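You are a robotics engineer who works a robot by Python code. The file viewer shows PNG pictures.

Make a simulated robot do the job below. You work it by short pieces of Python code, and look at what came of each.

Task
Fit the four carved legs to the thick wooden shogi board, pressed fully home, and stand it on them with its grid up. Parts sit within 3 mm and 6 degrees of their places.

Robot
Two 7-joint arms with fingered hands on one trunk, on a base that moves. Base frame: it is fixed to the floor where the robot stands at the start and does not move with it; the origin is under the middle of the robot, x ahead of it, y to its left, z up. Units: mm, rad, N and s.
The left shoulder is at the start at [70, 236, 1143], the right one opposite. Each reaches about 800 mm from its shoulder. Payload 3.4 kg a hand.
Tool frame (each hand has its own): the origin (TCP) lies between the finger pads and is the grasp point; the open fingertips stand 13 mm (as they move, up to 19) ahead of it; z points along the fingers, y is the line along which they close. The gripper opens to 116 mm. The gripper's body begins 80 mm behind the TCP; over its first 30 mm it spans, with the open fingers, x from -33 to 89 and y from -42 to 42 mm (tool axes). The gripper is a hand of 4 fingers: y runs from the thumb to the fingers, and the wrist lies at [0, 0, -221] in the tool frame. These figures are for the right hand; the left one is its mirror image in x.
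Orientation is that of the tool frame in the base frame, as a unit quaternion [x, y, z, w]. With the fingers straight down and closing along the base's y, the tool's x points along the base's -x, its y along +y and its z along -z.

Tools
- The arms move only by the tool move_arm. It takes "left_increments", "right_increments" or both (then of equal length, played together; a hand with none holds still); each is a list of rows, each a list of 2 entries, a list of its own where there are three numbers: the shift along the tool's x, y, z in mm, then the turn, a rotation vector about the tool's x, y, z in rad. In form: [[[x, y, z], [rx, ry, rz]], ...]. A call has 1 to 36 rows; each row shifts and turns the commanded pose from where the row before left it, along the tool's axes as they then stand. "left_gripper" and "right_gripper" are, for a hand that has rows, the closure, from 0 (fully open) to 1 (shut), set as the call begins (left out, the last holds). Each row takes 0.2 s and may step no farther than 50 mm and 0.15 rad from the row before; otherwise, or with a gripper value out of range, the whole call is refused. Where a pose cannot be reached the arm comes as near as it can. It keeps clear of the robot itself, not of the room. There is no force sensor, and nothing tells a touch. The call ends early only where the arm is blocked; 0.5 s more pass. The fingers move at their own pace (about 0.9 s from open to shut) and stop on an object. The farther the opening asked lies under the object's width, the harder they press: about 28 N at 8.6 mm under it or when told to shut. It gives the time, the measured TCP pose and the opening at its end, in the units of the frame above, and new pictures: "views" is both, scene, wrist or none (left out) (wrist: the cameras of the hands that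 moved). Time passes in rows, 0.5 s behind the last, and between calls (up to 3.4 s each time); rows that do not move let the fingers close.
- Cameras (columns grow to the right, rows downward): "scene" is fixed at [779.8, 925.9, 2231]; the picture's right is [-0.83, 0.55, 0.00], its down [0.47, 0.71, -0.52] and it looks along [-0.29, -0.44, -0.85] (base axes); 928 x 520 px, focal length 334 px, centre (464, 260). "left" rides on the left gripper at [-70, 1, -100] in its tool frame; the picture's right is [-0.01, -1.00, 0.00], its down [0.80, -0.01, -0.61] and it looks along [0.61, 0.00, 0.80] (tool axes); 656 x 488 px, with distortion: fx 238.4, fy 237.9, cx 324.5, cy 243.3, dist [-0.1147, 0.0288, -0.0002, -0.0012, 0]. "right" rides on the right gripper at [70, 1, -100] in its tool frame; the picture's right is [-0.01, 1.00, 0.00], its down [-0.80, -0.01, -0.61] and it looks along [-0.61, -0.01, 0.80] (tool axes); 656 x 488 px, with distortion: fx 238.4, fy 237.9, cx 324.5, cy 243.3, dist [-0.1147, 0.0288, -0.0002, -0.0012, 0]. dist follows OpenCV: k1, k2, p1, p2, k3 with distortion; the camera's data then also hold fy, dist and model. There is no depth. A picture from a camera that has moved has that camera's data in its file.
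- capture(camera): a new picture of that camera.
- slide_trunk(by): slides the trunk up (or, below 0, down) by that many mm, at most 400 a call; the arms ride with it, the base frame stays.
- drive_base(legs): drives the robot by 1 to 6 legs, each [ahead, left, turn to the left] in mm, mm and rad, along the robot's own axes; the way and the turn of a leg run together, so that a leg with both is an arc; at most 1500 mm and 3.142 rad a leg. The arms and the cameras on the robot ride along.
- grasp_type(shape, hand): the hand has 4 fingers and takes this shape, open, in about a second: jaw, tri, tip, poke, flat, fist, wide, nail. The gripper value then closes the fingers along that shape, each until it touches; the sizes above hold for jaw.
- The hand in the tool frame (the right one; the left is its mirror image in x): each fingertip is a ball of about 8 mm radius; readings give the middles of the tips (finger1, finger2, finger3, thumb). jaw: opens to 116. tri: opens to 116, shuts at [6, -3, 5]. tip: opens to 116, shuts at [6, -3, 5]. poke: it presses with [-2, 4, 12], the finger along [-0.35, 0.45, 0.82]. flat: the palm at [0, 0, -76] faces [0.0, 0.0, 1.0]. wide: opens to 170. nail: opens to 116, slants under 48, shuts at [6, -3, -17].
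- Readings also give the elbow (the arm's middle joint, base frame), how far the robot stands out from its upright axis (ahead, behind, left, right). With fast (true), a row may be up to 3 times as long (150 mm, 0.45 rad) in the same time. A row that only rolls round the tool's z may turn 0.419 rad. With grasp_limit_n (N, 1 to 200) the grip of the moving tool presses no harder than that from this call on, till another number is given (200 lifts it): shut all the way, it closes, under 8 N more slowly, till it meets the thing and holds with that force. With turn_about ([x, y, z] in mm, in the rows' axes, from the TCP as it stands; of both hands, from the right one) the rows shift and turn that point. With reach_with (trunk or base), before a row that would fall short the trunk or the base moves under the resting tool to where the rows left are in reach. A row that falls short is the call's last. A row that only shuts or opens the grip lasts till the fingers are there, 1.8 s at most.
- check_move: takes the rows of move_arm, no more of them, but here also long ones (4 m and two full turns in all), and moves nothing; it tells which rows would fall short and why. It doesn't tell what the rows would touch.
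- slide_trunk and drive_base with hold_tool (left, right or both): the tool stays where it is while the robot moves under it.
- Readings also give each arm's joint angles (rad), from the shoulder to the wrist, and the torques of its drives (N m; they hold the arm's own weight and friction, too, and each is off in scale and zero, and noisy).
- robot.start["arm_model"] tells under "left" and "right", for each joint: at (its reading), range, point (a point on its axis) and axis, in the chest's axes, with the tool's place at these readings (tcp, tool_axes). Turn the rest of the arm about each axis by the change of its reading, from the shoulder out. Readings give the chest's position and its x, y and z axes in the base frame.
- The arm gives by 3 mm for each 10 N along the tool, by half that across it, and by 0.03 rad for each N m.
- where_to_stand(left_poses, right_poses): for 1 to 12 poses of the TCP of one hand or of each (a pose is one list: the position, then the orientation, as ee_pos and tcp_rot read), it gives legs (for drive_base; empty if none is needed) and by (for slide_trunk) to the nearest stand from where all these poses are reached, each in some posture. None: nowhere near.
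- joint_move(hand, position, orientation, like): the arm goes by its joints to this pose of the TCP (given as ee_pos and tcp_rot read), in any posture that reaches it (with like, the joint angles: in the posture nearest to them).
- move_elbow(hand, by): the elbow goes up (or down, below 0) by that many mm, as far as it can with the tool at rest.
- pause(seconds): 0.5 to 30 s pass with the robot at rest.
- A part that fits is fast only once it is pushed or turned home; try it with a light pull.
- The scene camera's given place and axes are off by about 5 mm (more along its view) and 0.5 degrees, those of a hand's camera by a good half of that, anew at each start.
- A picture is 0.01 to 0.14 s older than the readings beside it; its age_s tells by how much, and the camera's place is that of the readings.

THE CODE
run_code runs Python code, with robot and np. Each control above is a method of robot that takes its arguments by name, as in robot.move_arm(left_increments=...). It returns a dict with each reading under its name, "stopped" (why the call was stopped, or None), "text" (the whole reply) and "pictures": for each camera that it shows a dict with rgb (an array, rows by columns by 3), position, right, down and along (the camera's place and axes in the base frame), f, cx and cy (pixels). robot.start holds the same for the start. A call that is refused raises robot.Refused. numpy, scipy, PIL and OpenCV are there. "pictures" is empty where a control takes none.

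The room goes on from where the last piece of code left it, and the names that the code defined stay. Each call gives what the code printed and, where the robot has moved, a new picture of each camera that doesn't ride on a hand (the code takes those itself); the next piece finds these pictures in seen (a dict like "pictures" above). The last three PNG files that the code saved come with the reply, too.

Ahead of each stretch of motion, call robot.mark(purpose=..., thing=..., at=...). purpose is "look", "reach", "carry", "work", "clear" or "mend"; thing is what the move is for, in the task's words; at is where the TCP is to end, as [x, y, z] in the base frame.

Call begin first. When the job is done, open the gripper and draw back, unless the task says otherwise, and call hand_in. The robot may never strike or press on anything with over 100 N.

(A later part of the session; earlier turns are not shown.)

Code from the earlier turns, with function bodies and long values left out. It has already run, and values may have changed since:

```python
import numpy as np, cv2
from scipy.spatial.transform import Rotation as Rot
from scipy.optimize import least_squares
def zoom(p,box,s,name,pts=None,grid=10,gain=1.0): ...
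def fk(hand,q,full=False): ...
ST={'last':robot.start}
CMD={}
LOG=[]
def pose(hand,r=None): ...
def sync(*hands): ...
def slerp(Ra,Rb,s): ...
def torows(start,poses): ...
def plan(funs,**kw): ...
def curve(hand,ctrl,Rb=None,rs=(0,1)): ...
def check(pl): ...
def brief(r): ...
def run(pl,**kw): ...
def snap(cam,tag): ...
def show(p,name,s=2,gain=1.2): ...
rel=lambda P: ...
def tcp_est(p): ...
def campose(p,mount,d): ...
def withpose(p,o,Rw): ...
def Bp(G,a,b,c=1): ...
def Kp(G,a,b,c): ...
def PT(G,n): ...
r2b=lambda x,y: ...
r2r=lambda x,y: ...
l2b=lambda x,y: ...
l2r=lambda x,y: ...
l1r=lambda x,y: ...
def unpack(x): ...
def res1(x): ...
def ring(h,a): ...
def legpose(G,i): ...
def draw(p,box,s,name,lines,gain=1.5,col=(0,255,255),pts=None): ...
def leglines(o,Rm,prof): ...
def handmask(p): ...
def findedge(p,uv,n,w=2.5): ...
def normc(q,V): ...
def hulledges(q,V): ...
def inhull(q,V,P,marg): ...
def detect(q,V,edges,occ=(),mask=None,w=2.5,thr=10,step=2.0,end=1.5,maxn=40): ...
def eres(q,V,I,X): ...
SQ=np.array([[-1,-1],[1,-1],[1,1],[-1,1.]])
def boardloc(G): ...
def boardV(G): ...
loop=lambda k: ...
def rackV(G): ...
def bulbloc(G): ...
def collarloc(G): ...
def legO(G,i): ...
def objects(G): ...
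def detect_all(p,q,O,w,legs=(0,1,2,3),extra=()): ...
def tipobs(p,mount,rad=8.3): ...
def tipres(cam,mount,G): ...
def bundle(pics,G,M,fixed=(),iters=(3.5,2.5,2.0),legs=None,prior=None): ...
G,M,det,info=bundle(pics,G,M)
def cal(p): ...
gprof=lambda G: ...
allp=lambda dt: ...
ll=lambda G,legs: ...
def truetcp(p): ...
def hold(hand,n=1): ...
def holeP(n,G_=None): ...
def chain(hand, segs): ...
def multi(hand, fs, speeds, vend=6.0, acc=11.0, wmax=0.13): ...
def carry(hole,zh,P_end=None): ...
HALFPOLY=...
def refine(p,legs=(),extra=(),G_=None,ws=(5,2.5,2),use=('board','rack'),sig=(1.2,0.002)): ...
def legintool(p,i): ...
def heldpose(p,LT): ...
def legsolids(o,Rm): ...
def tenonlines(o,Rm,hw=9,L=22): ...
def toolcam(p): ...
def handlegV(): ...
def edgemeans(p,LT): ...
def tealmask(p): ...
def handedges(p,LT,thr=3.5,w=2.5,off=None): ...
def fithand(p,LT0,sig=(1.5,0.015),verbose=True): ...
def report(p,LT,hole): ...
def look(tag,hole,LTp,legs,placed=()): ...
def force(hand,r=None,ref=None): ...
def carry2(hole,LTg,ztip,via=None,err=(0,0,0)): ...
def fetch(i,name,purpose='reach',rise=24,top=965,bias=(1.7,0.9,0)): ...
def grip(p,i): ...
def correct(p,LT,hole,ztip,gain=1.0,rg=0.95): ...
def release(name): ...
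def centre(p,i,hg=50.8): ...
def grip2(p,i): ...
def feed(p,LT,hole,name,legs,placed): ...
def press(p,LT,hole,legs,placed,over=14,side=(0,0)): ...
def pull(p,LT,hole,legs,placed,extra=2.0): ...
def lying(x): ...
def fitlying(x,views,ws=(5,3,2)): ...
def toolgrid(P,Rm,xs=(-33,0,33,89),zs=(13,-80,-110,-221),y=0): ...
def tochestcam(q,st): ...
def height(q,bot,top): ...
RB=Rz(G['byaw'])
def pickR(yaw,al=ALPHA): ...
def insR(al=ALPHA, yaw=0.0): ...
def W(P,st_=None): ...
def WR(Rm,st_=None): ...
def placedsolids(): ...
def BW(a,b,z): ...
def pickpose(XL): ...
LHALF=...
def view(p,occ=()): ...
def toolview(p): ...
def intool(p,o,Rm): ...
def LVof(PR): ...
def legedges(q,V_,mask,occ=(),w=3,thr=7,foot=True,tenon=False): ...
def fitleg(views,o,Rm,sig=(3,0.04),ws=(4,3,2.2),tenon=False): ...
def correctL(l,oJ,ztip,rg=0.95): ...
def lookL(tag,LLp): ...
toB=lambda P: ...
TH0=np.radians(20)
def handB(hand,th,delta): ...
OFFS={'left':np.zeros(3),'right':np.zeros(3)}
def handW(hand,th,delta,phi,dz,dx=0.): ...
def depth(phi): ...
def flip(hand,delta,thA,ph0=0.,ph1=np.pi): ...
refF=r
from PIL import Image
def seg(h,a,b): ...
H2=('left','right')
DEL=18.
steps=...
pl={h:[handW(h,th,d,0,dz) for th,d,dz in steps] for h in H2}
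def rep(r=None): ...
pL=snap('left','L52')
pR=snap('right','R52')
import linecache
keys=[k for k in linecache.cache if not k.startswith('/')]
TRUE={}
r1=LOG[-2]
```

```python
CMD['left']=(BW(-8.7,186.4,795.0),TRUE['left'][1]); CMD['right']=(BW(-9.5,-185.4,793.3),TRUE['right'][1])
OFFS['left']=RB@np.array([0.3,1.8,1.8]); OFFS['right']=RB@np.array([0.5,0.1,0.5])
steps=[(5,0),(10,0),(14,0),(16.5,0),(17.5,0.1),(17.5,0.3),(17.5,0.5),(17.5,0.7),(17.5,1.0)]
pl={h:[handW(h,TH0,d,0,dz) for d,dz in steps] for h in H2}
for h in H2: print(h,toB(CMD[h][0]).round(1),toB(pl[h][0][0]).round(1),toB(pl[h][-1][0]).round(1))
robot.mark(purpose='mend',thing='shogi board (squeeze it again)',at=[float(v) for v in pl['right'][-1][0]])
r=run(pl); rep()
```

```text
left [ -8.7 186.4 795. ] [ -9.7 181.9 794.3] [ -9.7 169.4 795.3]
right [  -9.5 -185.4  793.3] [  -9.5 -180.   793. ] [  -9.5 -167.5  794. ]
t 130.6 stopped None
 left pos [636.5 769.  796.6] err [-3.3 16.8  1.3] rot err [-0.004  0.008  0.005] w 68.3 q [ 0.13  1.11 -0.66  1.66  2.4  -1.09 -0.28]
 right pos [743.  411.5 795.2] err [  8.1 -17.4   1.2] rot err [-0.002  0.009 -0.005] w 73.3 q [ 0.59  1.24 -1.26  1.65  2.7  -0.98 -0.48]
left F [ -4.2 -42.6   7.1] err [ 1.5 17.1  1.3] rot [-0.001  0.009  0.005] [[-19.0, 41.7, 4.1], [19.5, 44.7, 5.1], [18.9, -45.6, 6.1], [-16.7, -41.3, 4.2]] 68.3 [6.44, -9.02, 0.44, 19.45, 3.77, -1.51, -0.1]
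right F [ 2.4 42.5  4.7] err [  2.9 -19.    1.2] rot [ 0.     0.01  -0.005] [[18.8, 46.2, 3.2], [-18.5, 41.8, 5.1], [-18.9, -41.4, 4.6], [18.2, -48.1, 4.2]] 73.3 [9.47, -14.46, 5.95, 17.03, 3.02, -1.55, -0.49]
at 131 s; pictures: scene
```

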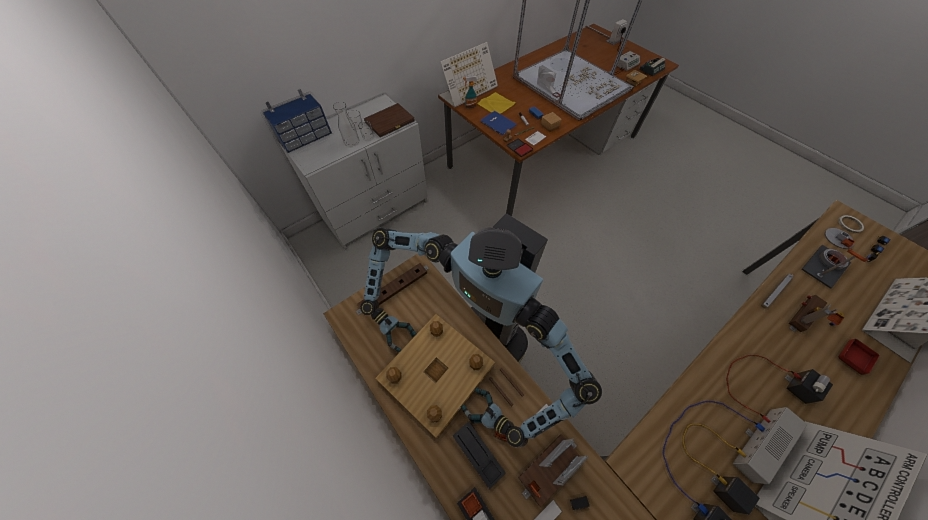

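```python
pL=snap('left','L53'); pR=snap('right','R53')
Image.fromarray(pL['rgb']).resize((1312,976),Image.LANCZOS).save('l53.png')
Image.fromarray(pR['rgb']).resize((1312,976),Image.LANCZOS).save('r53.png')
pL['poly']=LHALF; pR['poly']=HALFPOLY
for h,p in (('left',pL),('right',pR)):
    dt=refine(p,extra=placedsolids(),use=('board',))
    P,Rt=truetcp(p); TRUE[h]=(P,Rt)
    tips=P+p['tips']@Rt.T
    print(h,'true',toB(P).round(1),'te',toB(p['te'][0]).round(1),'cmd',toB(CMD[h][0]).round(1),'rot',Rot.from_matrix(RB.T@Rt@CMD[h][1].T@RB).as_rotvec().round(3))
    print(p['tips'].tolist())
    print((np.array([toB(t) for t in tips])-[0,0,G['zt']]).round(1))
print(r['text'])
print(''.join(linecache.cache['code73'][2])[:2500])
```

```text
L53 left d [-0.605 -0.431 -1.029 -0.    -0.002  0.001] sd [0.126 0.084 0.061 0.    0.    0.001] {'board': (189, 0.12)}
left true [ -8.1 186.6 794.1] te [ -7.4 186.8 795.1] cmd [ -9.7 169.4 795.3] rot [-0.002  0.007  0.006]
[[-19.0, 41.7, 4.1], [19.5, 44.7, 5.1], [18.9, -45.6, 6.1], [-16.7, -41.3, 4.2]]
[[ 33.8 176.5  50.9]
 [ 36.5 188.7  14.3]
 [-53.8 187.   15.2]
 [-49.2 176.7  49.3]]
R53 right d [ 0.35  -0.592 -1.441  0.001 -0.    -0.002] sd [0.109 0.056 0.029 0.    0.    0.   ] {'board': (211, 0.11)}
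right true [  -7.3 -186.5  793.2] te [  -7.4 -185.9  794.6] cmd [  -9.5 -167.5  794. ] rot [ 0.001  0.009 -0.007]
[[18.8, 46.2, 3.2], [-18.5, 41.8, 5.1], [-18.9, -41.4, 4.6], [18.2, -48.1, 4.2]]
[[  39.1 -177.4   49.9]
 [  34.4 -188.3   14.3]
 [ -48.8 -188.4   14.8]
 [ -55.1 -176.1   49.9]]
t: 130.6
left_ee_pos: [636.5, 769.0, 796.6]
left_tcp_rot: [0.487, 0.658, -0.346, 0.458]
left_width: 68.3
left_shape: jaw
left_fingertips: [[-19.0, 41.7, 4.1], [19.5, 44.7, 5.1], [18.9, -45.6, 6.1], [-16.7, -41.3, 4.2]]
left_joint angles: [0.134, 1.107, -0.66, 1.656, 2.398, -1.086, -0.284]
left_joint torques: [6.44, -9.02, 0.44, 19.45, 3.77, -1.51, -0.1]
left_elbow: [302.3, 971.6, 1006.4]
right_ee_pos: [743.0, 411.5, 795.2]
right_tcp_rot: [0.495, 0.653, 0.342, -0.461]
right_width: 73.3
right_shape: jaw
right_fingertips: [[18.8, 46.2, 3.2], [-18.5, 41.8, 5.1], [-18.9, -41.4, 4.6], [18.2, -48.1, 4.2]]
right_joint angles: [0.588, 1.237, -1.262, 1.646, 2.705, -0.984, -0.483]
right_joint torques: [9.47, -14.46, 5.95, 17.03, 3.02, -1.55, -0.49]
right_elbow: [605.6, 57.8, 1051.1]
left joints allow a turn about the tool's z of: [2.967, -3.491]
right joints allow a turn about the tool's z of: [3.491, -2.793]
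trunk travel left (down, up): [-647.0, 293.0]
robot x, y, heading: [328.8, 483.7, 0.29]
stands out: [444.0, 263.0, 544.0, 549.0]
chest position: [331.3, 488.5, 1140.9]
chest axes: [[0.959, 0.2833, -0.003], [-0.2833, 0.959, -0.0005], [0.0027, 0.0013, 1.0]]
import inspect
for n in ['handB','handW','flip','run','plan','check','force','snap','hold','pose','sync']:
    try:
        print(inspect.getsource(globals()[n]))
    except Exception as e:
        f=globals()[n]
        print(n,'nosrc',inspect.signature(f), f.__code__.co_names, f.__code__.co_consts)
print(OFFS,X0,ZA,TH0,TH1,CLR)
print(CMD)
at 131 s; pictures: l53.png, r53.png
```

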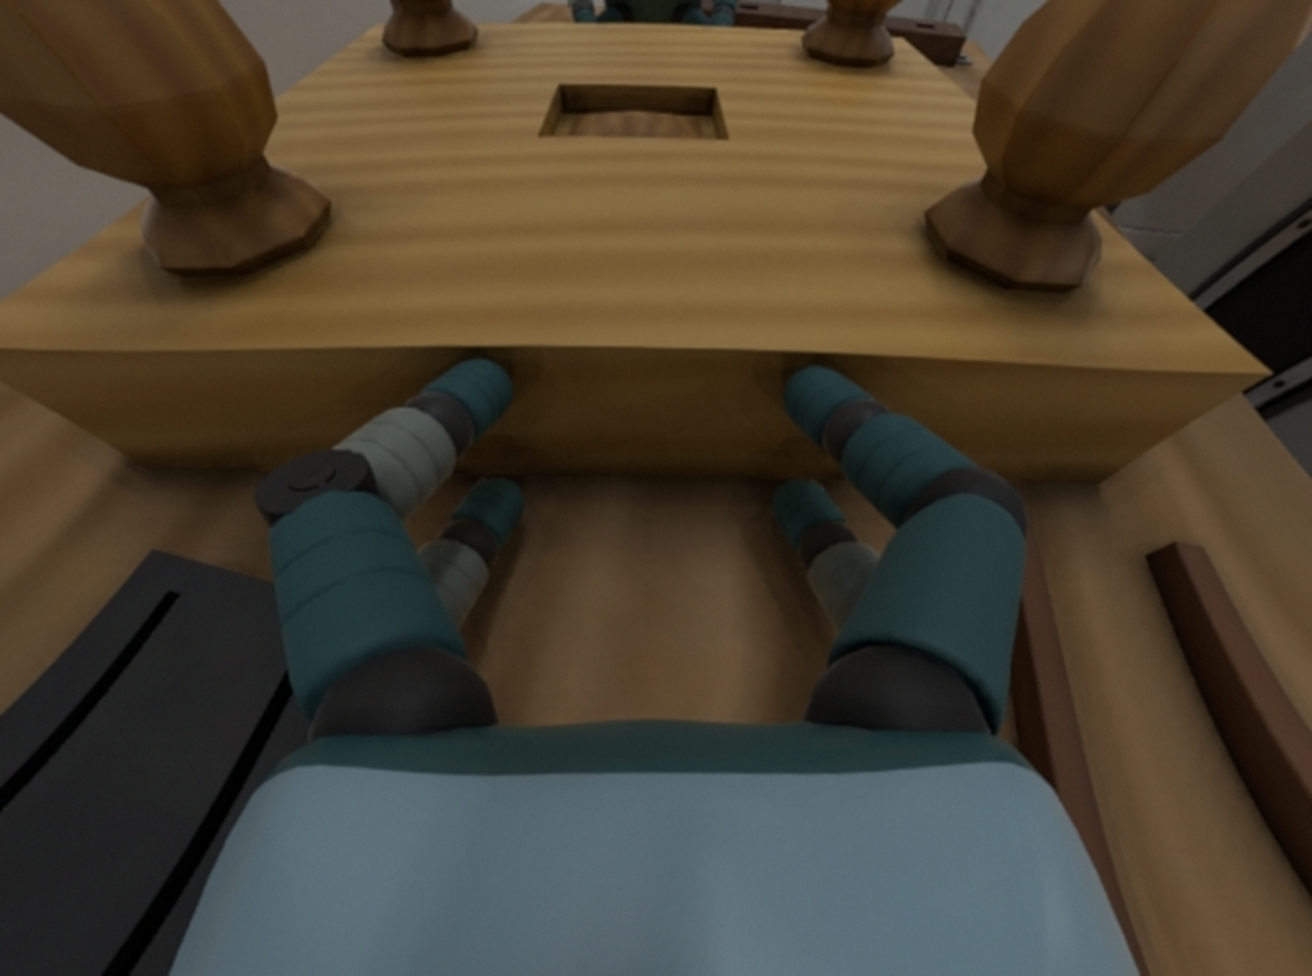

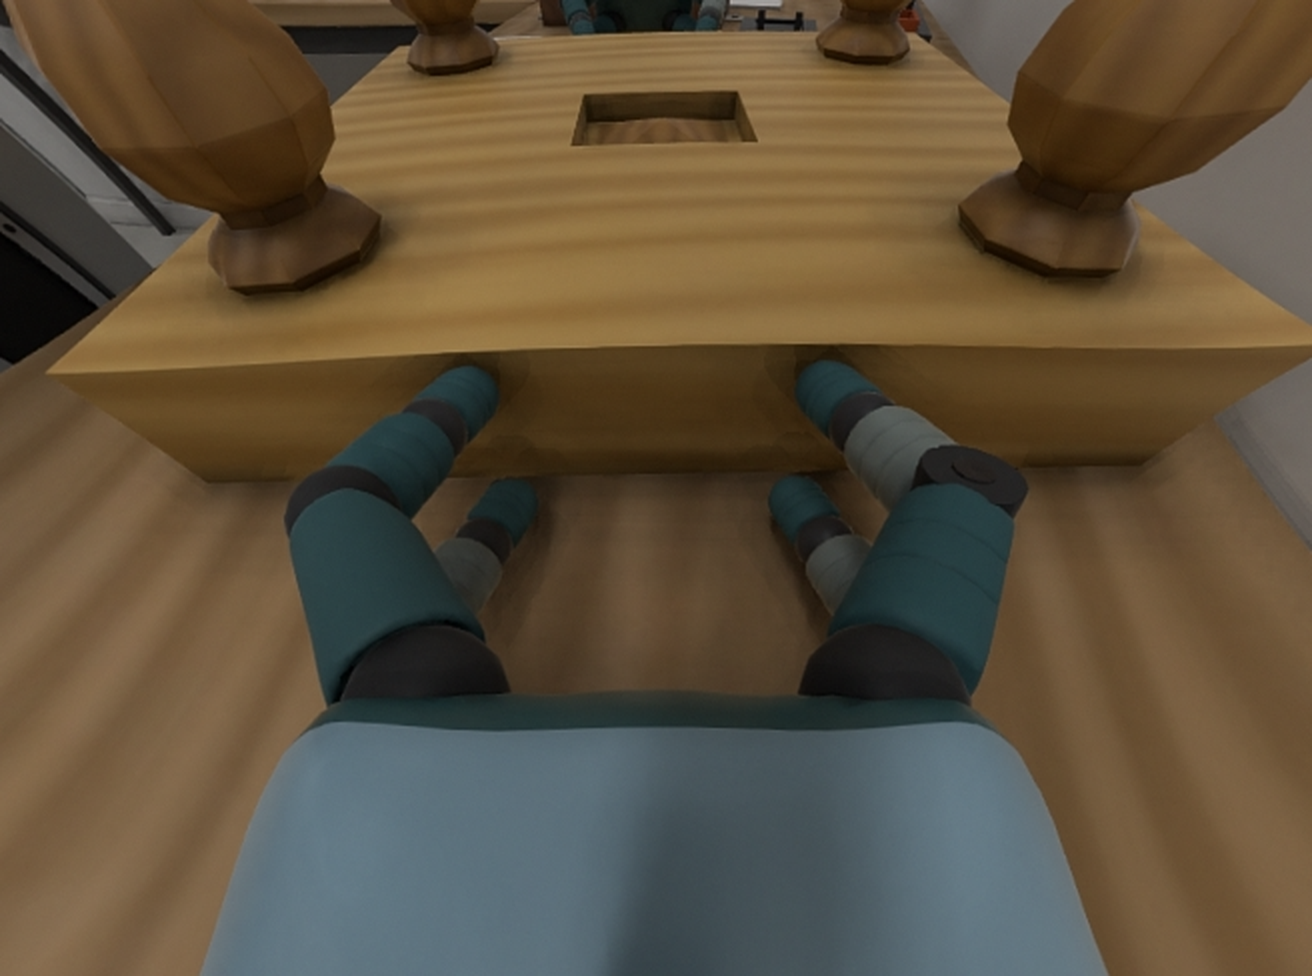

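```python
pL0,pR0=pL,pR
DEL=16.
steps=[(20,16.5,3),(20,DEL,6),(19.6,DEL,9),(18.8,DEL,12),(17.8,DEL,15),(16.8,DEL,18),(16,DEL,20)]
pl={h:[handW(h,np.radians(th),d,0,dz) for th,d,dz in steps] for h in H2}
robot.mark(purpose='carry',thing='shogi board',at=[float(v) for v in pl['right'][-1][0]])
r=run(pl); rep()
pL=snap('left','L54'); pR=snap('right','R54')
Image.fromarray(pL['rgb']).resize((1312,976),Image.LANCZOS).save('l54.png')
Image.fromarray(pR['rgb']).resize((1312,976),Image.LANCZOS).save('r54.png')
```

```text
t 132.7 stopped None
 left pos [637.6 757.3 810.4] err [-2.2  4.8 -2.8] rot err [ 0.023  0.007 -0.   ] w 75.8 q [ 0.12  1.11 -0.64  1.7   2.43 -1.08 -0.28]
 right pos [737.9 423.5 810.5] err [ 2.9 -5.1 -1.4] rot err [-0.016 -0.009 -0.006] w 75.9 q [ 0.54  1.24 -1.19  1.69  2.72 -0.98 -0.48]
left F [ -1.8 -16.5   7. ] err [-0.7  5.2 -2.8] rot [ 0.024  0.    -0.   ] [[-19.7, 45.8, 4.8], [19.5, 44.7, 5.1], [18.7, -45.7, 3.7], [-17.7, -47.5, 4.6]] 75.8 [7.37, 0.84, 4.02, 10.09, 2.8, -0.95, 0.23]
right F [-1.6 12.2  6.3] err [ 1.4 -5.7 -1.4] rot [-0.018 -0.004 -0.006] [[18.7, 45.7, 5.5], [-18.7, 44.5, 5.3], [-19.2, -44.8, 5.0], [17.6, -46.4, 4.3]] 75.9 [7.44, -0.67, 6.23, 7.73, 2.3, -1.19, -0.04]
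at 133 s; pictures: scene, l54.png, r54.png
```

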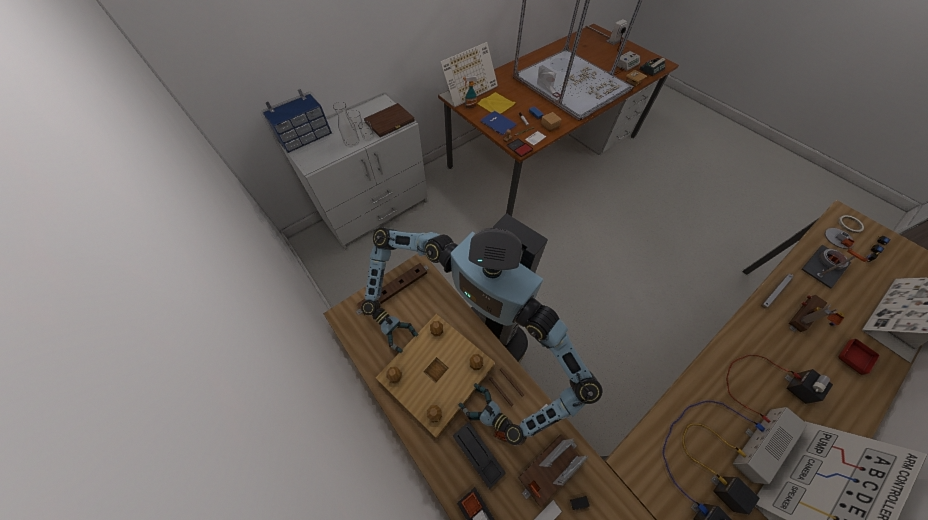

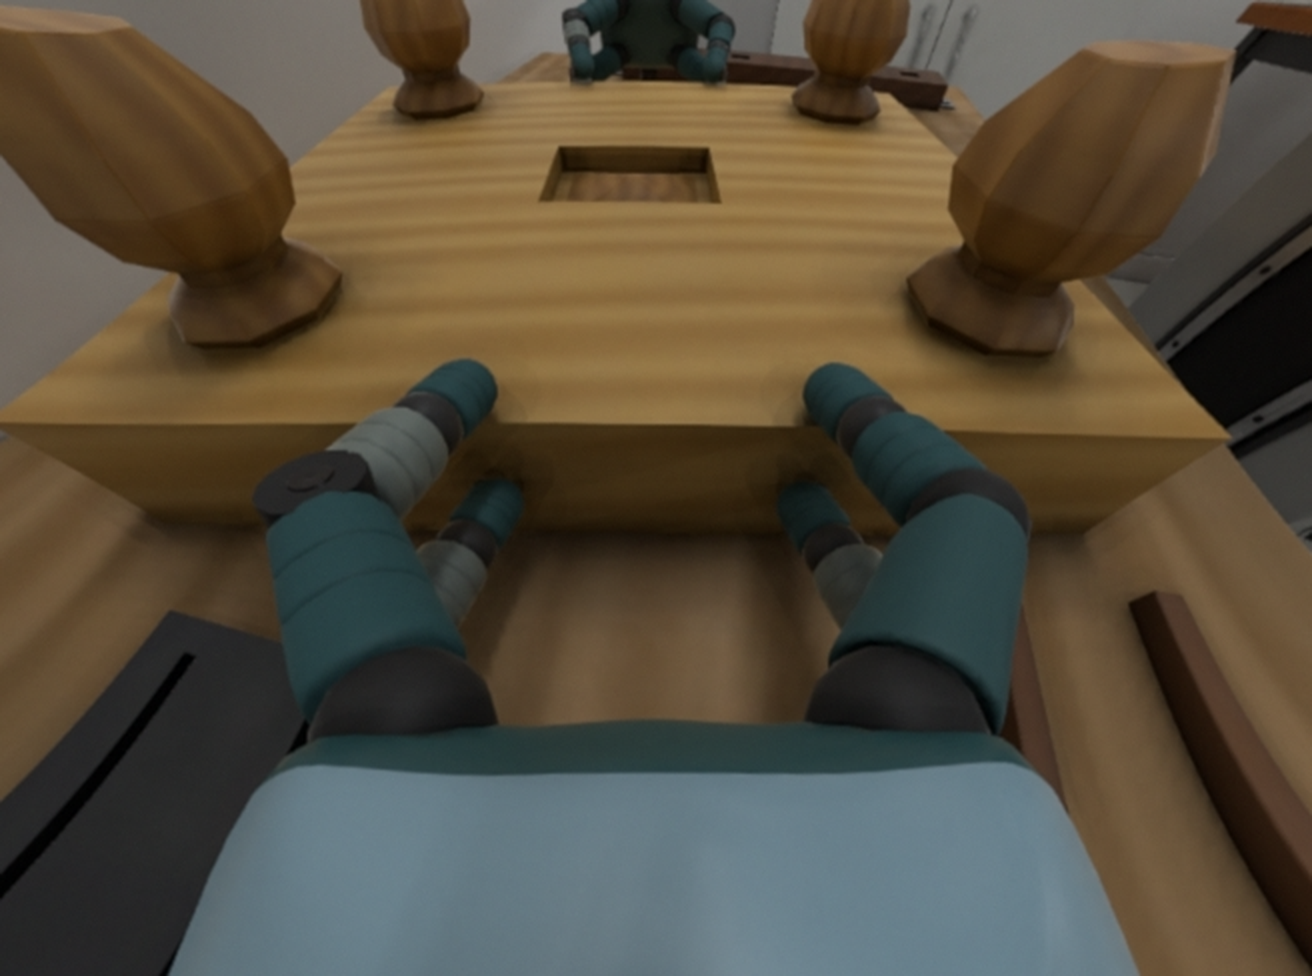

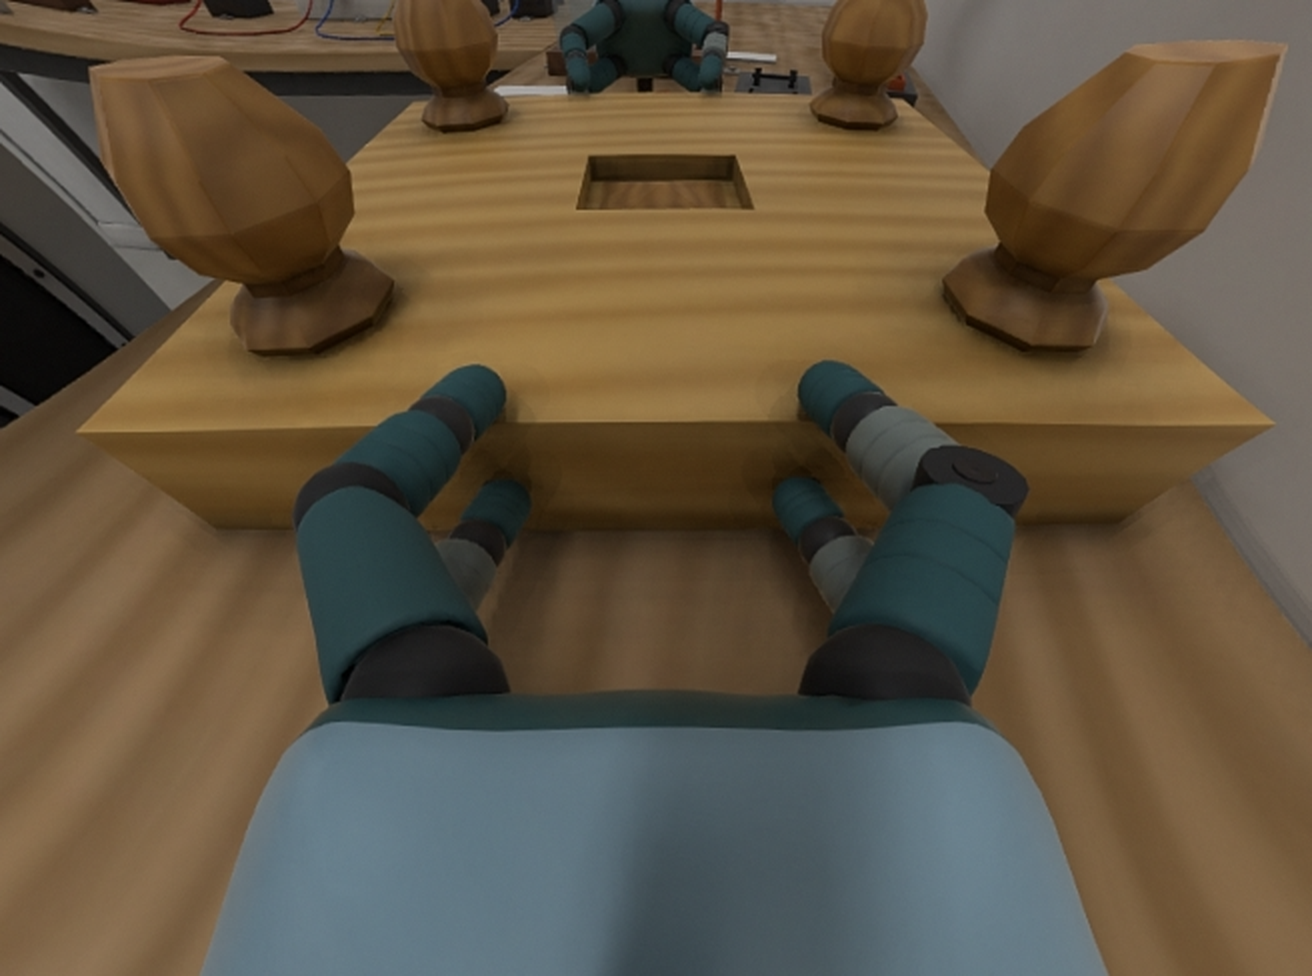

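```python
pL['poly']=LHALF; pR['poly']=HALFPOLY
for h,p in (('left',pL),('right',pR)):
    dt=refine(p,extra=placedsolids(),use=('board',))
    P,Rt=truetcp(p); TRUE[h]=(P,Rt)
    tips=P+p['tips']@Rt.T
    print(h,'true',toB(P).round(1),'te',toB(p['te'][0]).round(1),'cmd',toB(CMD[h][0]).round(1),'rot',Rot.from_matrix(RB.T@Rt@CMD[h][1].T@RB).as_rotvec().round(3))
    print((np.array([toB(t) for t in tips])-[0,0,G['zt']]).round(1))
def wrench(hand,r,ref):
    q=np.array(r[hand+'_joint angles']); P,Rt,pts,ax=fk(hand,q,True)
    J=np.c_[np.cross(ax,(P-pts)/1000.),ax]; tau=np.array(r[hand+'_joint torques'])-np.array(ref[hand+'_joint torques'])
    W=np.linalg.lstsq(J,tau,rcond=None)[0]; A=RB.T@np.array(r['chest axes']).T
    return np.r_[A@W[:3],A@W[3:]]
for r_ in LOG[-4:]:
    print(r_['t'],[wrench(h,r_,refF).round(2) for h in H2])
a=zoom(pR,(170,160,290,290),8,'z1.png',gain=2.5)
a=zoom(pL,(270,0,390,60),10,'z2.png',gain=2.5)
a=zoom(pR0,(200,160,290,280),8,'z3.png',gain=2.5)
```

```text
L54 left d [-0.203 -0.42  -0.149 -0.    -0.001  0.006] sd [0.121 0.084 0.068 0.    0.    0.001] {'board': (182, 0.15)}
left true [ -9.7 175.2 809.9] te [ -9.4 175.5 810. ] cmd [ -9.7 169.7 813.2] rot [ 0.023 -0.001  0.006]
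[[ 36.1 165.   67.9]
 [ 35.  176.4  30.4]
 [-55.4 177.   31.5]
 [-57.2 165.2  66. ]]
R54 right d [ 2.163 -1.438  0.031  0.001 -0.     0.006] sd [0.112 0.059 0.031 0.    0.    0.   ] {'board': (202, 0.14)}
right true [  -6.6 -175.2  809.6] te [  -8.3 -173.2  809.5] cmd [  -9.5 -167.8  811.9] rot [-0.019 -0.005 -0.001]
[[  39.1 -164.5   66.6]
 [  38.  -175.7   30.9]
 [ -51.3 -176.    30.1]
 [ -53.  -165.8   65.5]]
127.2 [array([ -6.36, -45.88,   5.37,   1.37,  -1.15,   2.05]), array([-5.91, 40.26,  5.3 , -1.48, -0.96, -1.51])]
128.2 [array([-3.34, -6.3 ,  4.92,  1.09, -0.25,  1.27]), array([-4.73,  3.72,  7.66, -1.47, -0.23, -1.12])]
130.6 [array([-14.33, -46.77,  12.87,   2.3 ,  -1.35,   3.06]), array([-0.31, 45.1 ,  6.83, -1.63, -0.57, -0.43])]
132.7 [array([ -7.03, -17.86,  10.15,   0.83,  -0.41,   1.75]), array([-6.61, 13.59,  8.25, -0.28, -0.7 , -1.86])]
at 133 s; pictures: z1.png, z2.png, z3.png
```

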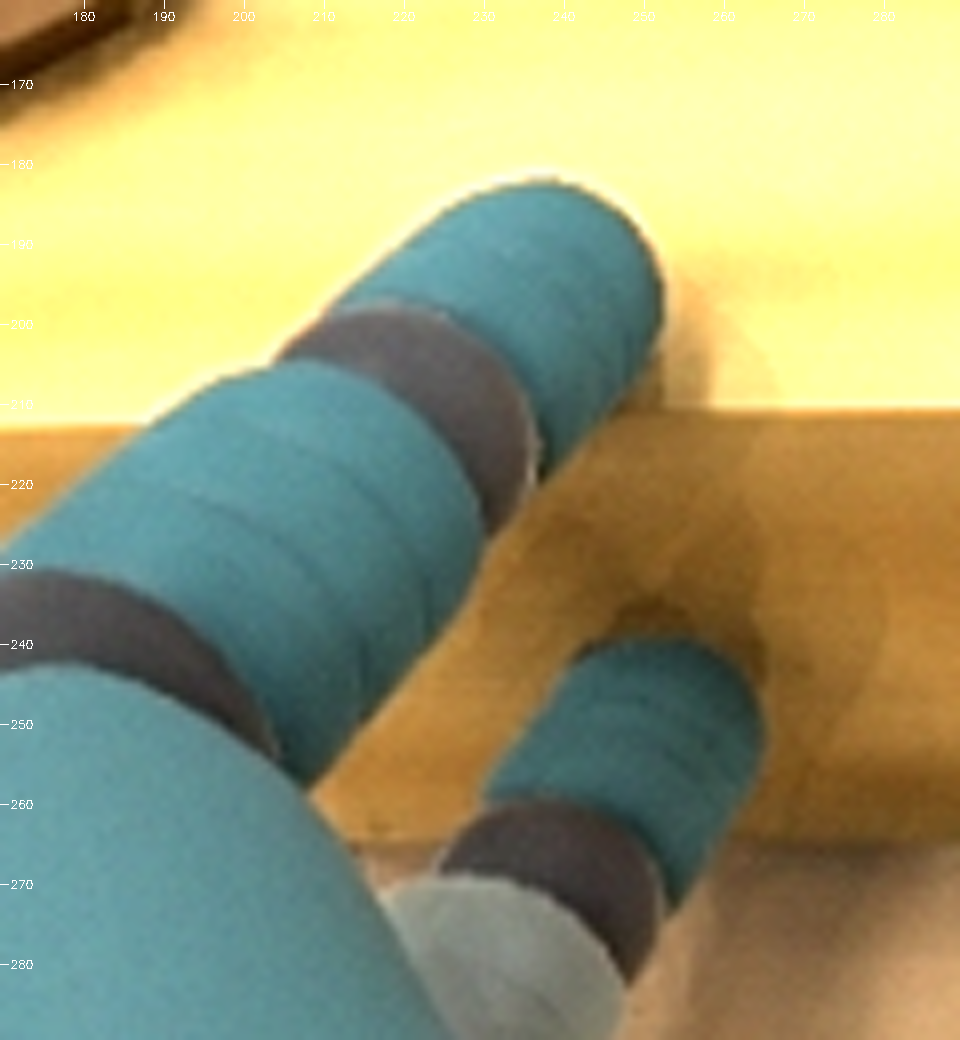

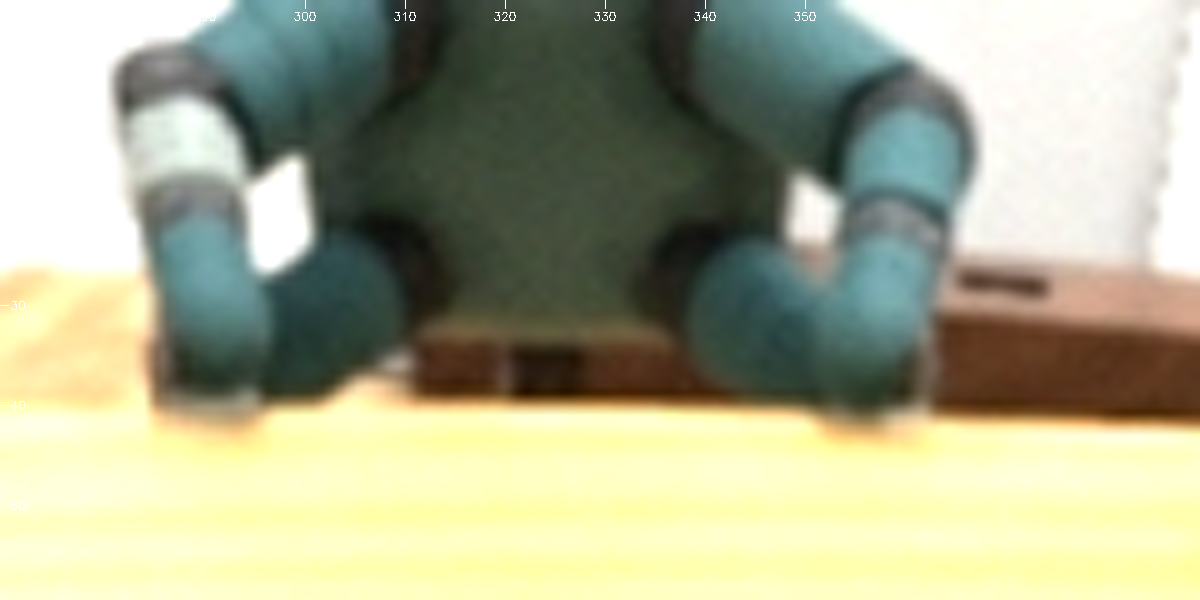

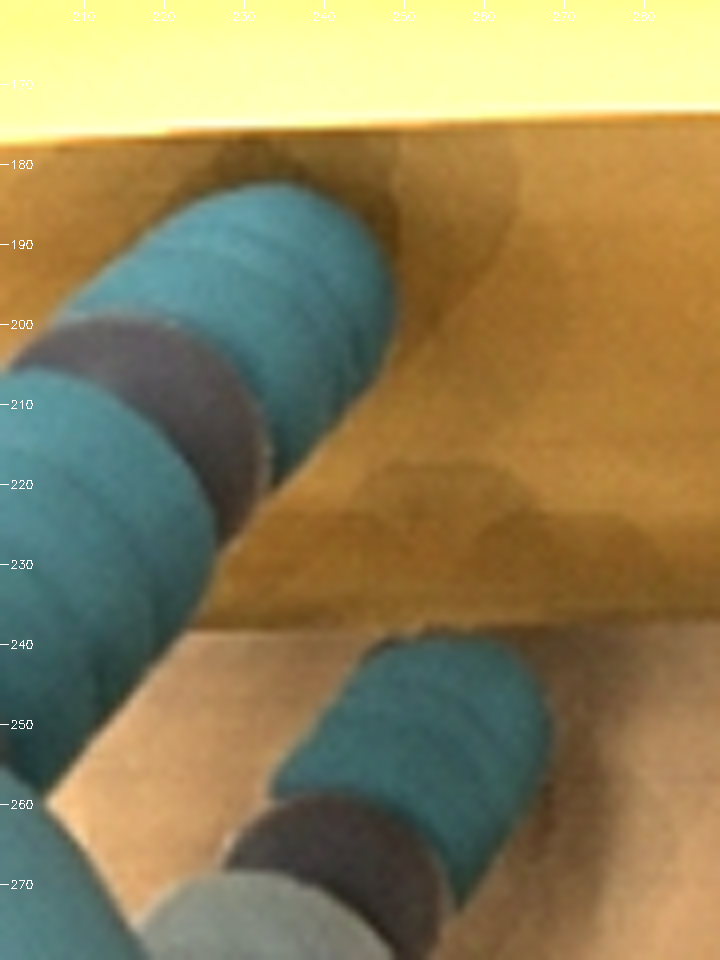

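```python
pL1,pR1=pL,pR; rA=ST['last']
steps=[(20,19.5),(23.5,19.5),(26,20),(26.5,21.5),(26.5,24),(26.5,26.5),(26.5,29),(26.5,31.5),(26.5,34)]
pl={h:[handW(h,np.radians(16),d,0,dz) for d,dz in steps] for h in H2}
robot.mark(purpose='mend',thing='shogi board (lift it by the middle of its sides)',at=[float(v) for v in pl['right'][-1][0]])
r=run(pl); rep()
print([wrench(h,r,refF).round(2) for h in H2])
pL=snap('left','L55'); pR=snap('right','R55')
Image.fromarray(pL['rgb']).resize((1312,976),Image.LANCZOS).save('l55.png')
Image.fromarray(pR['rgb']).resize((1312,976),Image.LANCZOS).save('r55.png')
```

```text
t 135.1 stopped None
 left pos [640.3 756.8 821.2] err [-2.4 14.4 -6. ] rot err [ 0.044  0.022 -0.005] w 77.5 q [ 0.13  1.14 -0.63  1.75  2.41 -1.06 -0.23]
 right pos [738.8 423.3 820.4] err [  6.8 -15.4  -5.5] rot err [-0.047 -0.009 -0.002] w 76.6 q [ 0.49  1.27 -1.11  1.74  2.66 -0.97 -0.41]
left F [ -1.8 -40.8  19.3] err [ 1.7 14.5 -6. ] rot [ 0.049  0.009 -0.005] [[-19.7, 45.8, 4.8], [19.3, 45.3, 4.9], [18.9, -45.9, 4.5], [-17.7, -47.5, 4.6]] 77.5 [10.61, -8.38, 5.35, 20.53, 6.71, -1.52, 0.05]
right F [-0.2 40.3 19.9] err [  2.2 -16.7  -5.5] rot [-0.048  0.005 -0.002] [[18.7, 45.7, 5.5], [-19.5, 46.4, 6.1], [-19.2, -44.8, 5.0], [17.6, -46.4, 4.3]] 76.6 [12.44, -13.15, 9.17, 19.28, 6.35, -3.0, -0.05]
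[array([-11.25, -41.33,  23.15,   0.55,  -1.15,   2.95]), array([-3.14, 40.67, 20.9 ,  0.08, -0.38, -1.12])]
at 135 s; pictures: scene, l55.png, r55.png
```

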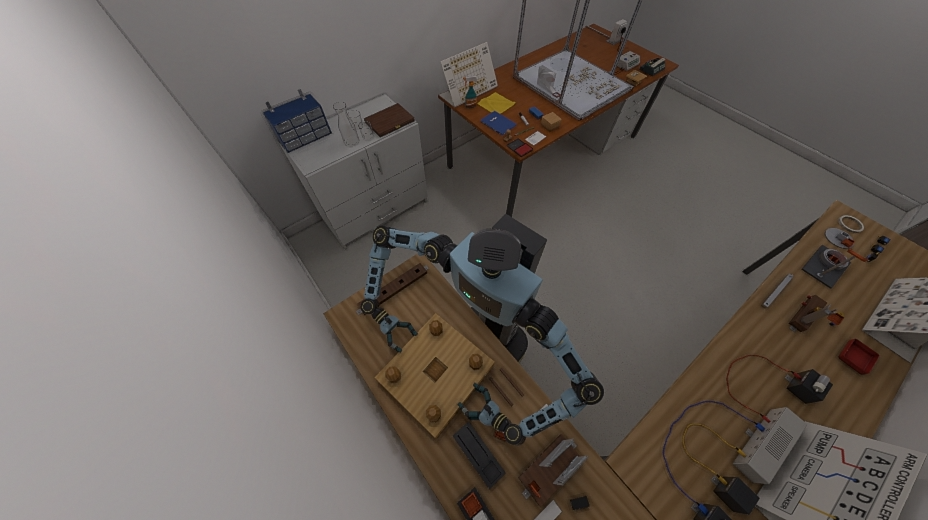

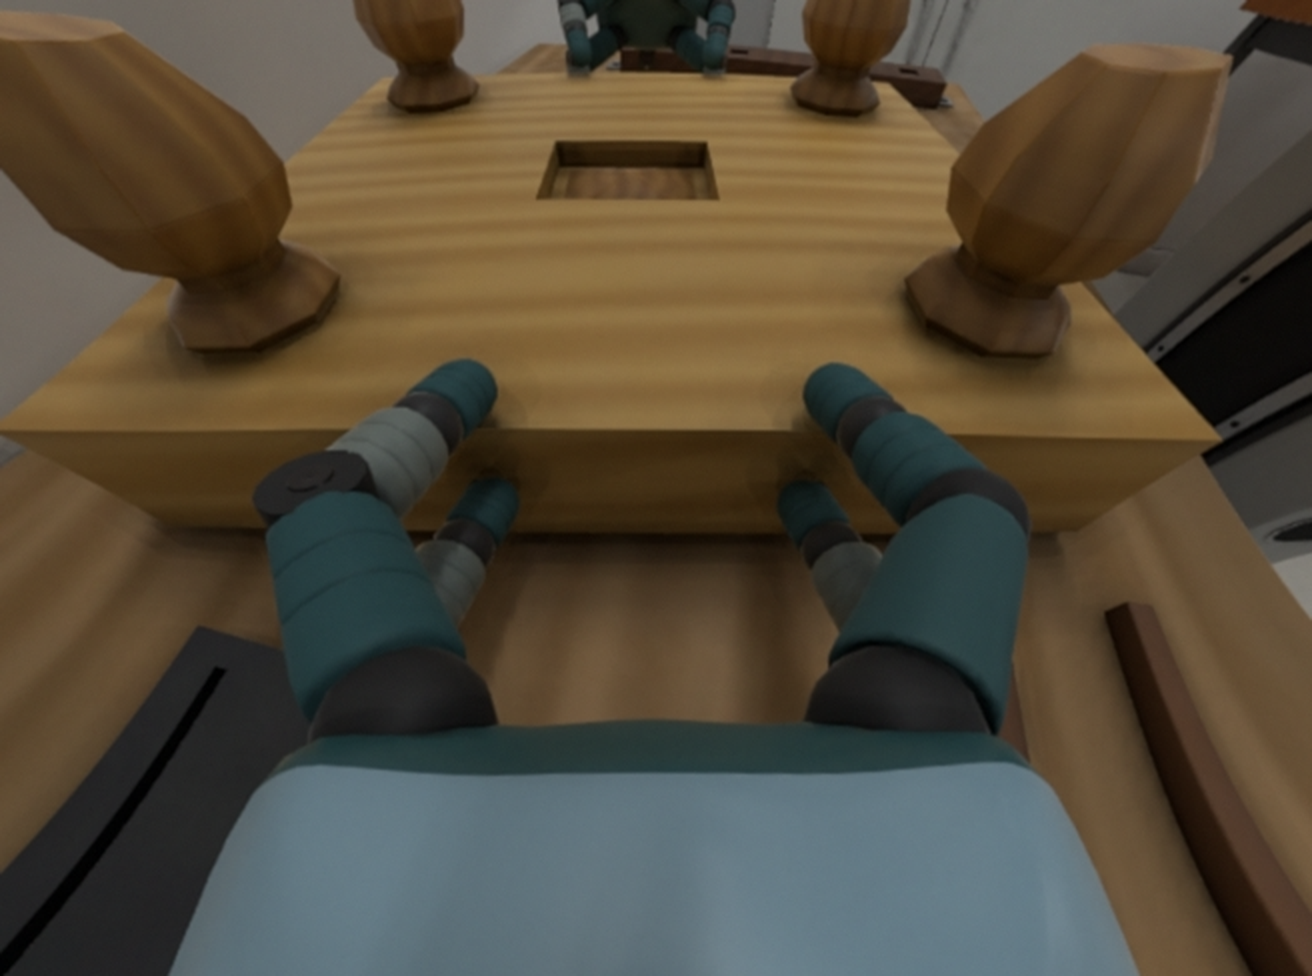

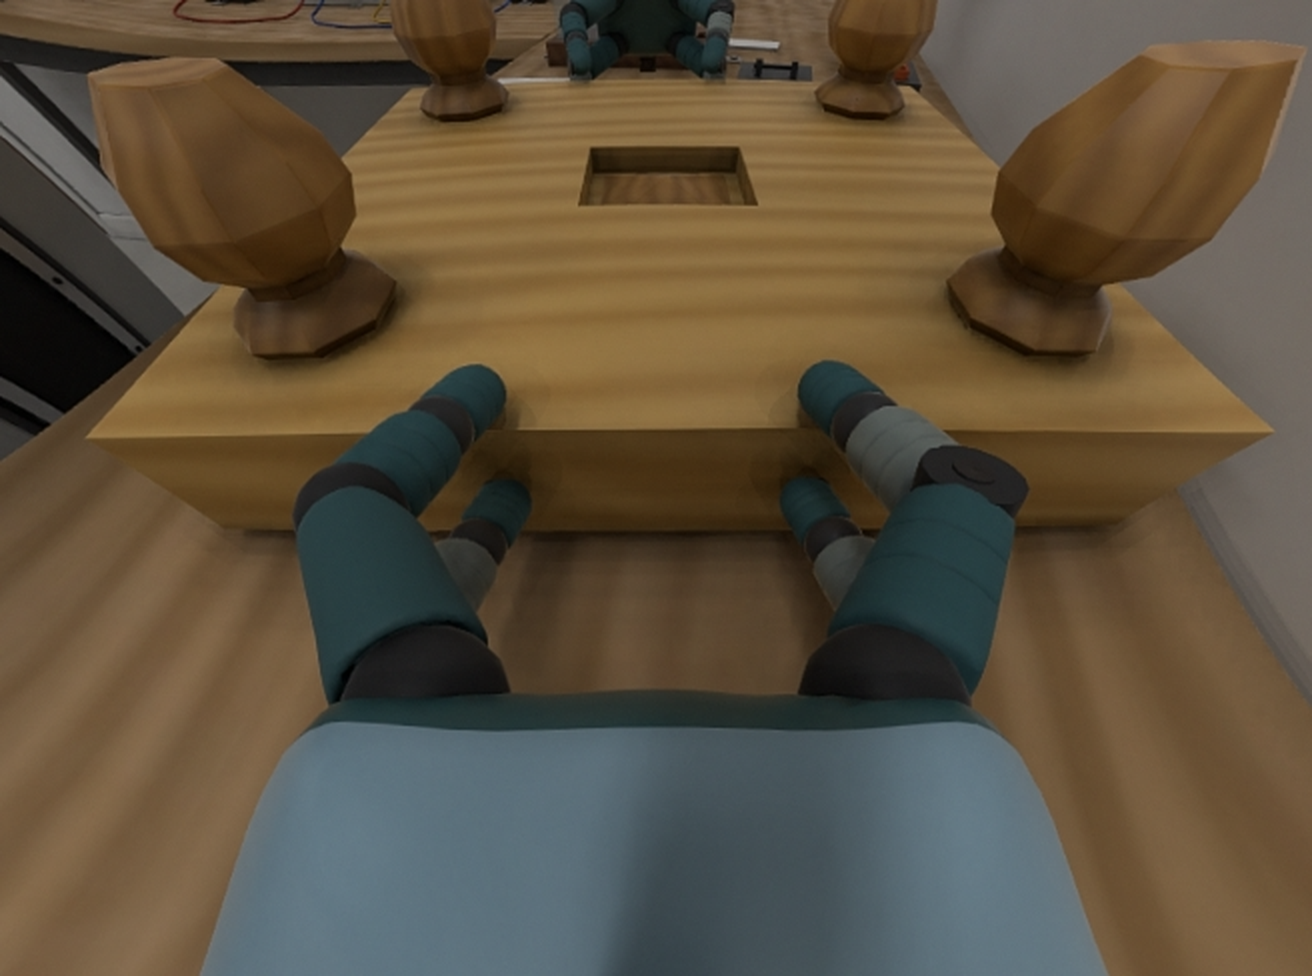

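```python
BL=boardloc(G)
LEGL=[s_ for a,b in SQ for s_ in legsolids(np.array([a*G['hx'],b*G['hy'],0.]),np.eye(3))]
EALL=[(0,1),(1,2),(2,3),(3,0),(20,21),(21,22),(22,23),(23,20),(24,25),(25,26),(26,27),(27,24),(0,24),(1,25),(2,26),(3,27)]
def fingerhulls(p):
    out=[]
    for t in p['tips']:
        sg=np.sign(t[1]); pts=[]
        for c,rr in ((t,11),(np.array([t[0],t[1]+sg*14,-40]),17),(np.array([t[0],sg*40,-75]),20)):
            pts+=[c+rr*np.array(v) for v in ((1,0,0),(-1,0,0),(0,1,0),(0,-1,0),(0,0,1),(0,0,-1),(.7,.7,0),(.7,-.7,0),(-.7,.7,0),(-.7,-.7,0),(.7,0,.7),(-.7,0,.7),(0,.7,.7),(0,-.7,.7))]
        out.append(np.array(pts))
    return out
def visedges(o,Rm,cam):
    c=Rm.T@(cam-o); E=[]
    top=c[2]>0; bot=c[2]<-G['bH']
    def sidevis(a,b):
        m=(BL[a]+BL[b])/2; k=0 if abs(m[0])>abs(m[1]) else 1
        return np.sign(m[k])*c[k]>abs(m[k])
    sv=[sidevis(i,(i+1)%4) for i in range(4)]
    for i in range(4):
        j=(i+1)%4
        if top or sv[i]: E.append((i,j))
        if bot or sv[i]: E.append((24+i,24+j))
        if sv[i] or sv[i-1]: E.append((i,24+i))
        if top: E.append((20+i,20+j))
    return E
def fitboard(p,o,Rm,ws=(7,4,2.5,2),vis=None,verb=True,sig=(5,0.03)):
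    # board pose (origin: middle of the legs' face) in the tool frame
    q=toolcam(p); o0,R0=o.copy(),Rm.copy(); d=np.zeros(6)
    if 'mask' not in p: p['mask']=handmask(p)
    ps=lambda d:(o0+d[:3],Rot.from_rotvec(d[3:]).as_matrix()@R0)
    for w in ws:
        o,Rm=ps(d); V=o+BL@Rm.T; top=(Rm.T@(q['position']-o))[2]>0
        occ=fingerhulls(p)+([o+s_@Rm.T for s_ in LEGL] if top else [])
        I,X,m=detect(q,V,visedges(o,Rm,q['position']),occ=occ,mask=p['mask'],w=w,thr=9)
        def f(d):
            o,Rm=ps(d); e=eres(q,o+BL@Rm.T,I,X)/0.3
            return np.r_[np.sign(e)*np.sqrt(np.log1p(e**2)),d/np.r_[[sig[0]]*3,[sig[1]]*3]]
        s=least_squares(f,d,x_scale=np.r_[[1]*3,[.003]*3]); d=s.x
    o,Rm=ps(d); V=o+BL@Rm.T
    if verb: print(p['tag'],'n',len(I),'med',np.median(np.abs(eres(q,V,I,X))).round(2),'d',d.round(3),'sd',np.sqrt(np.diag(np.linalg.inv(s.jac.T@s.jac))).round(3))
    if vis: draw(q,(0,0,656,488),2,vis,[V[list(e)] for e in visedges(o,Rm,q['position'])],gain=1.2,pts=m)
    p['bt']=(o,Rm); return o,Rm
def tipsinboard(p):
    o,Rm=p['bt']; return (p['tips']-o)@Rm
ob0=BW(0,0,G['zt']+G['bH'])
for h,pa,pb in (('left',pL1,pL),('right',pR1,pR)):
    P,Rt=truetcp(pa); o,Rm=fitboard(pa,Rt.T@(ob0-P),Rt.T@RB)
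    print(h,'before',tipsinboard(pa).round(1).tolist(),'tcp',(-o@Rm).round(1))
    o,Rm=fitboard(pb,o,Rm,vis='fb_%s.png'%h)
    print(h,'after ',tipsinboard(pb).round(1).tolist(),'tcp',(-o@Rm).round(1))
    P,Rt=tcp_est(pb); print('  board in world',toB(P+Rt@o).round(1),Rot.from_matrix(RB.T@Rt@Rm).as_rotvec().round(3))
```

```text
L54 n 259 med 0.17 d [-0.051  0.011  0.299  0.    -0.001 -0.   ] sd [0.025 0.064 0.025 0.    0.    0.   ]
left before [[36.0, 165.3, 11.0], [34.9, 176.7, -26.5], [-55.5, 177.3, -25.4], [-57.3, 165.5, 9.1]] tcp [ -9.8 175.5  -6.4]
L55 n 267 med 0.18 d [-1.784  1.088 -0.844 -0.005 -0.023 -0.002] sd [0.023 0.059 0.028 0.    0.    0.   ]
left after  [[35.9, 164.6, 12.8], [35.4, 177.0, -24.2], [-55.8, 177.2, -23.8], [-57.4, 165.3, 10.8]] tcp [ -9.9 175.4  -4.4]
  board in world [  1.5  -2.  824.8] [ 0.001  0.009 -0.006]
R54 n 274 med 0.13 d [ 0.02   0.032  0.156 -0.001  0.     0.   ] sd [0.023 0.066 0.025 0.    0.    0.   ]
right before [[39.2, -164.6, 9.6], [38.2, -175.8, -26.1], [-51.1, -176.2, -26.9], [-52.9, -166.0, 8.5]] tcp [  -6.4 -175.3   -6.9]
R55 n 268 med 0.11 d [ 2.874  1.353 -1.767 -0.003  0.032 -0.   ] sd [0.021 0.059 0.027 0.    0.    0.   ]
right after  [[38.3, -163.3, 11.5], [39.2, -175.2, -24.9], [-52.0, -176.3, -24.5], [-53.8, -165.1, 10.5]] tcp [  -7.3 -174.7   -4.6]
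  board in world [  0.4   0.7 824.2] [ 0.004  0.008 -0.005]
at 135 s; pictures: fb_left.png, fb_right.png
```

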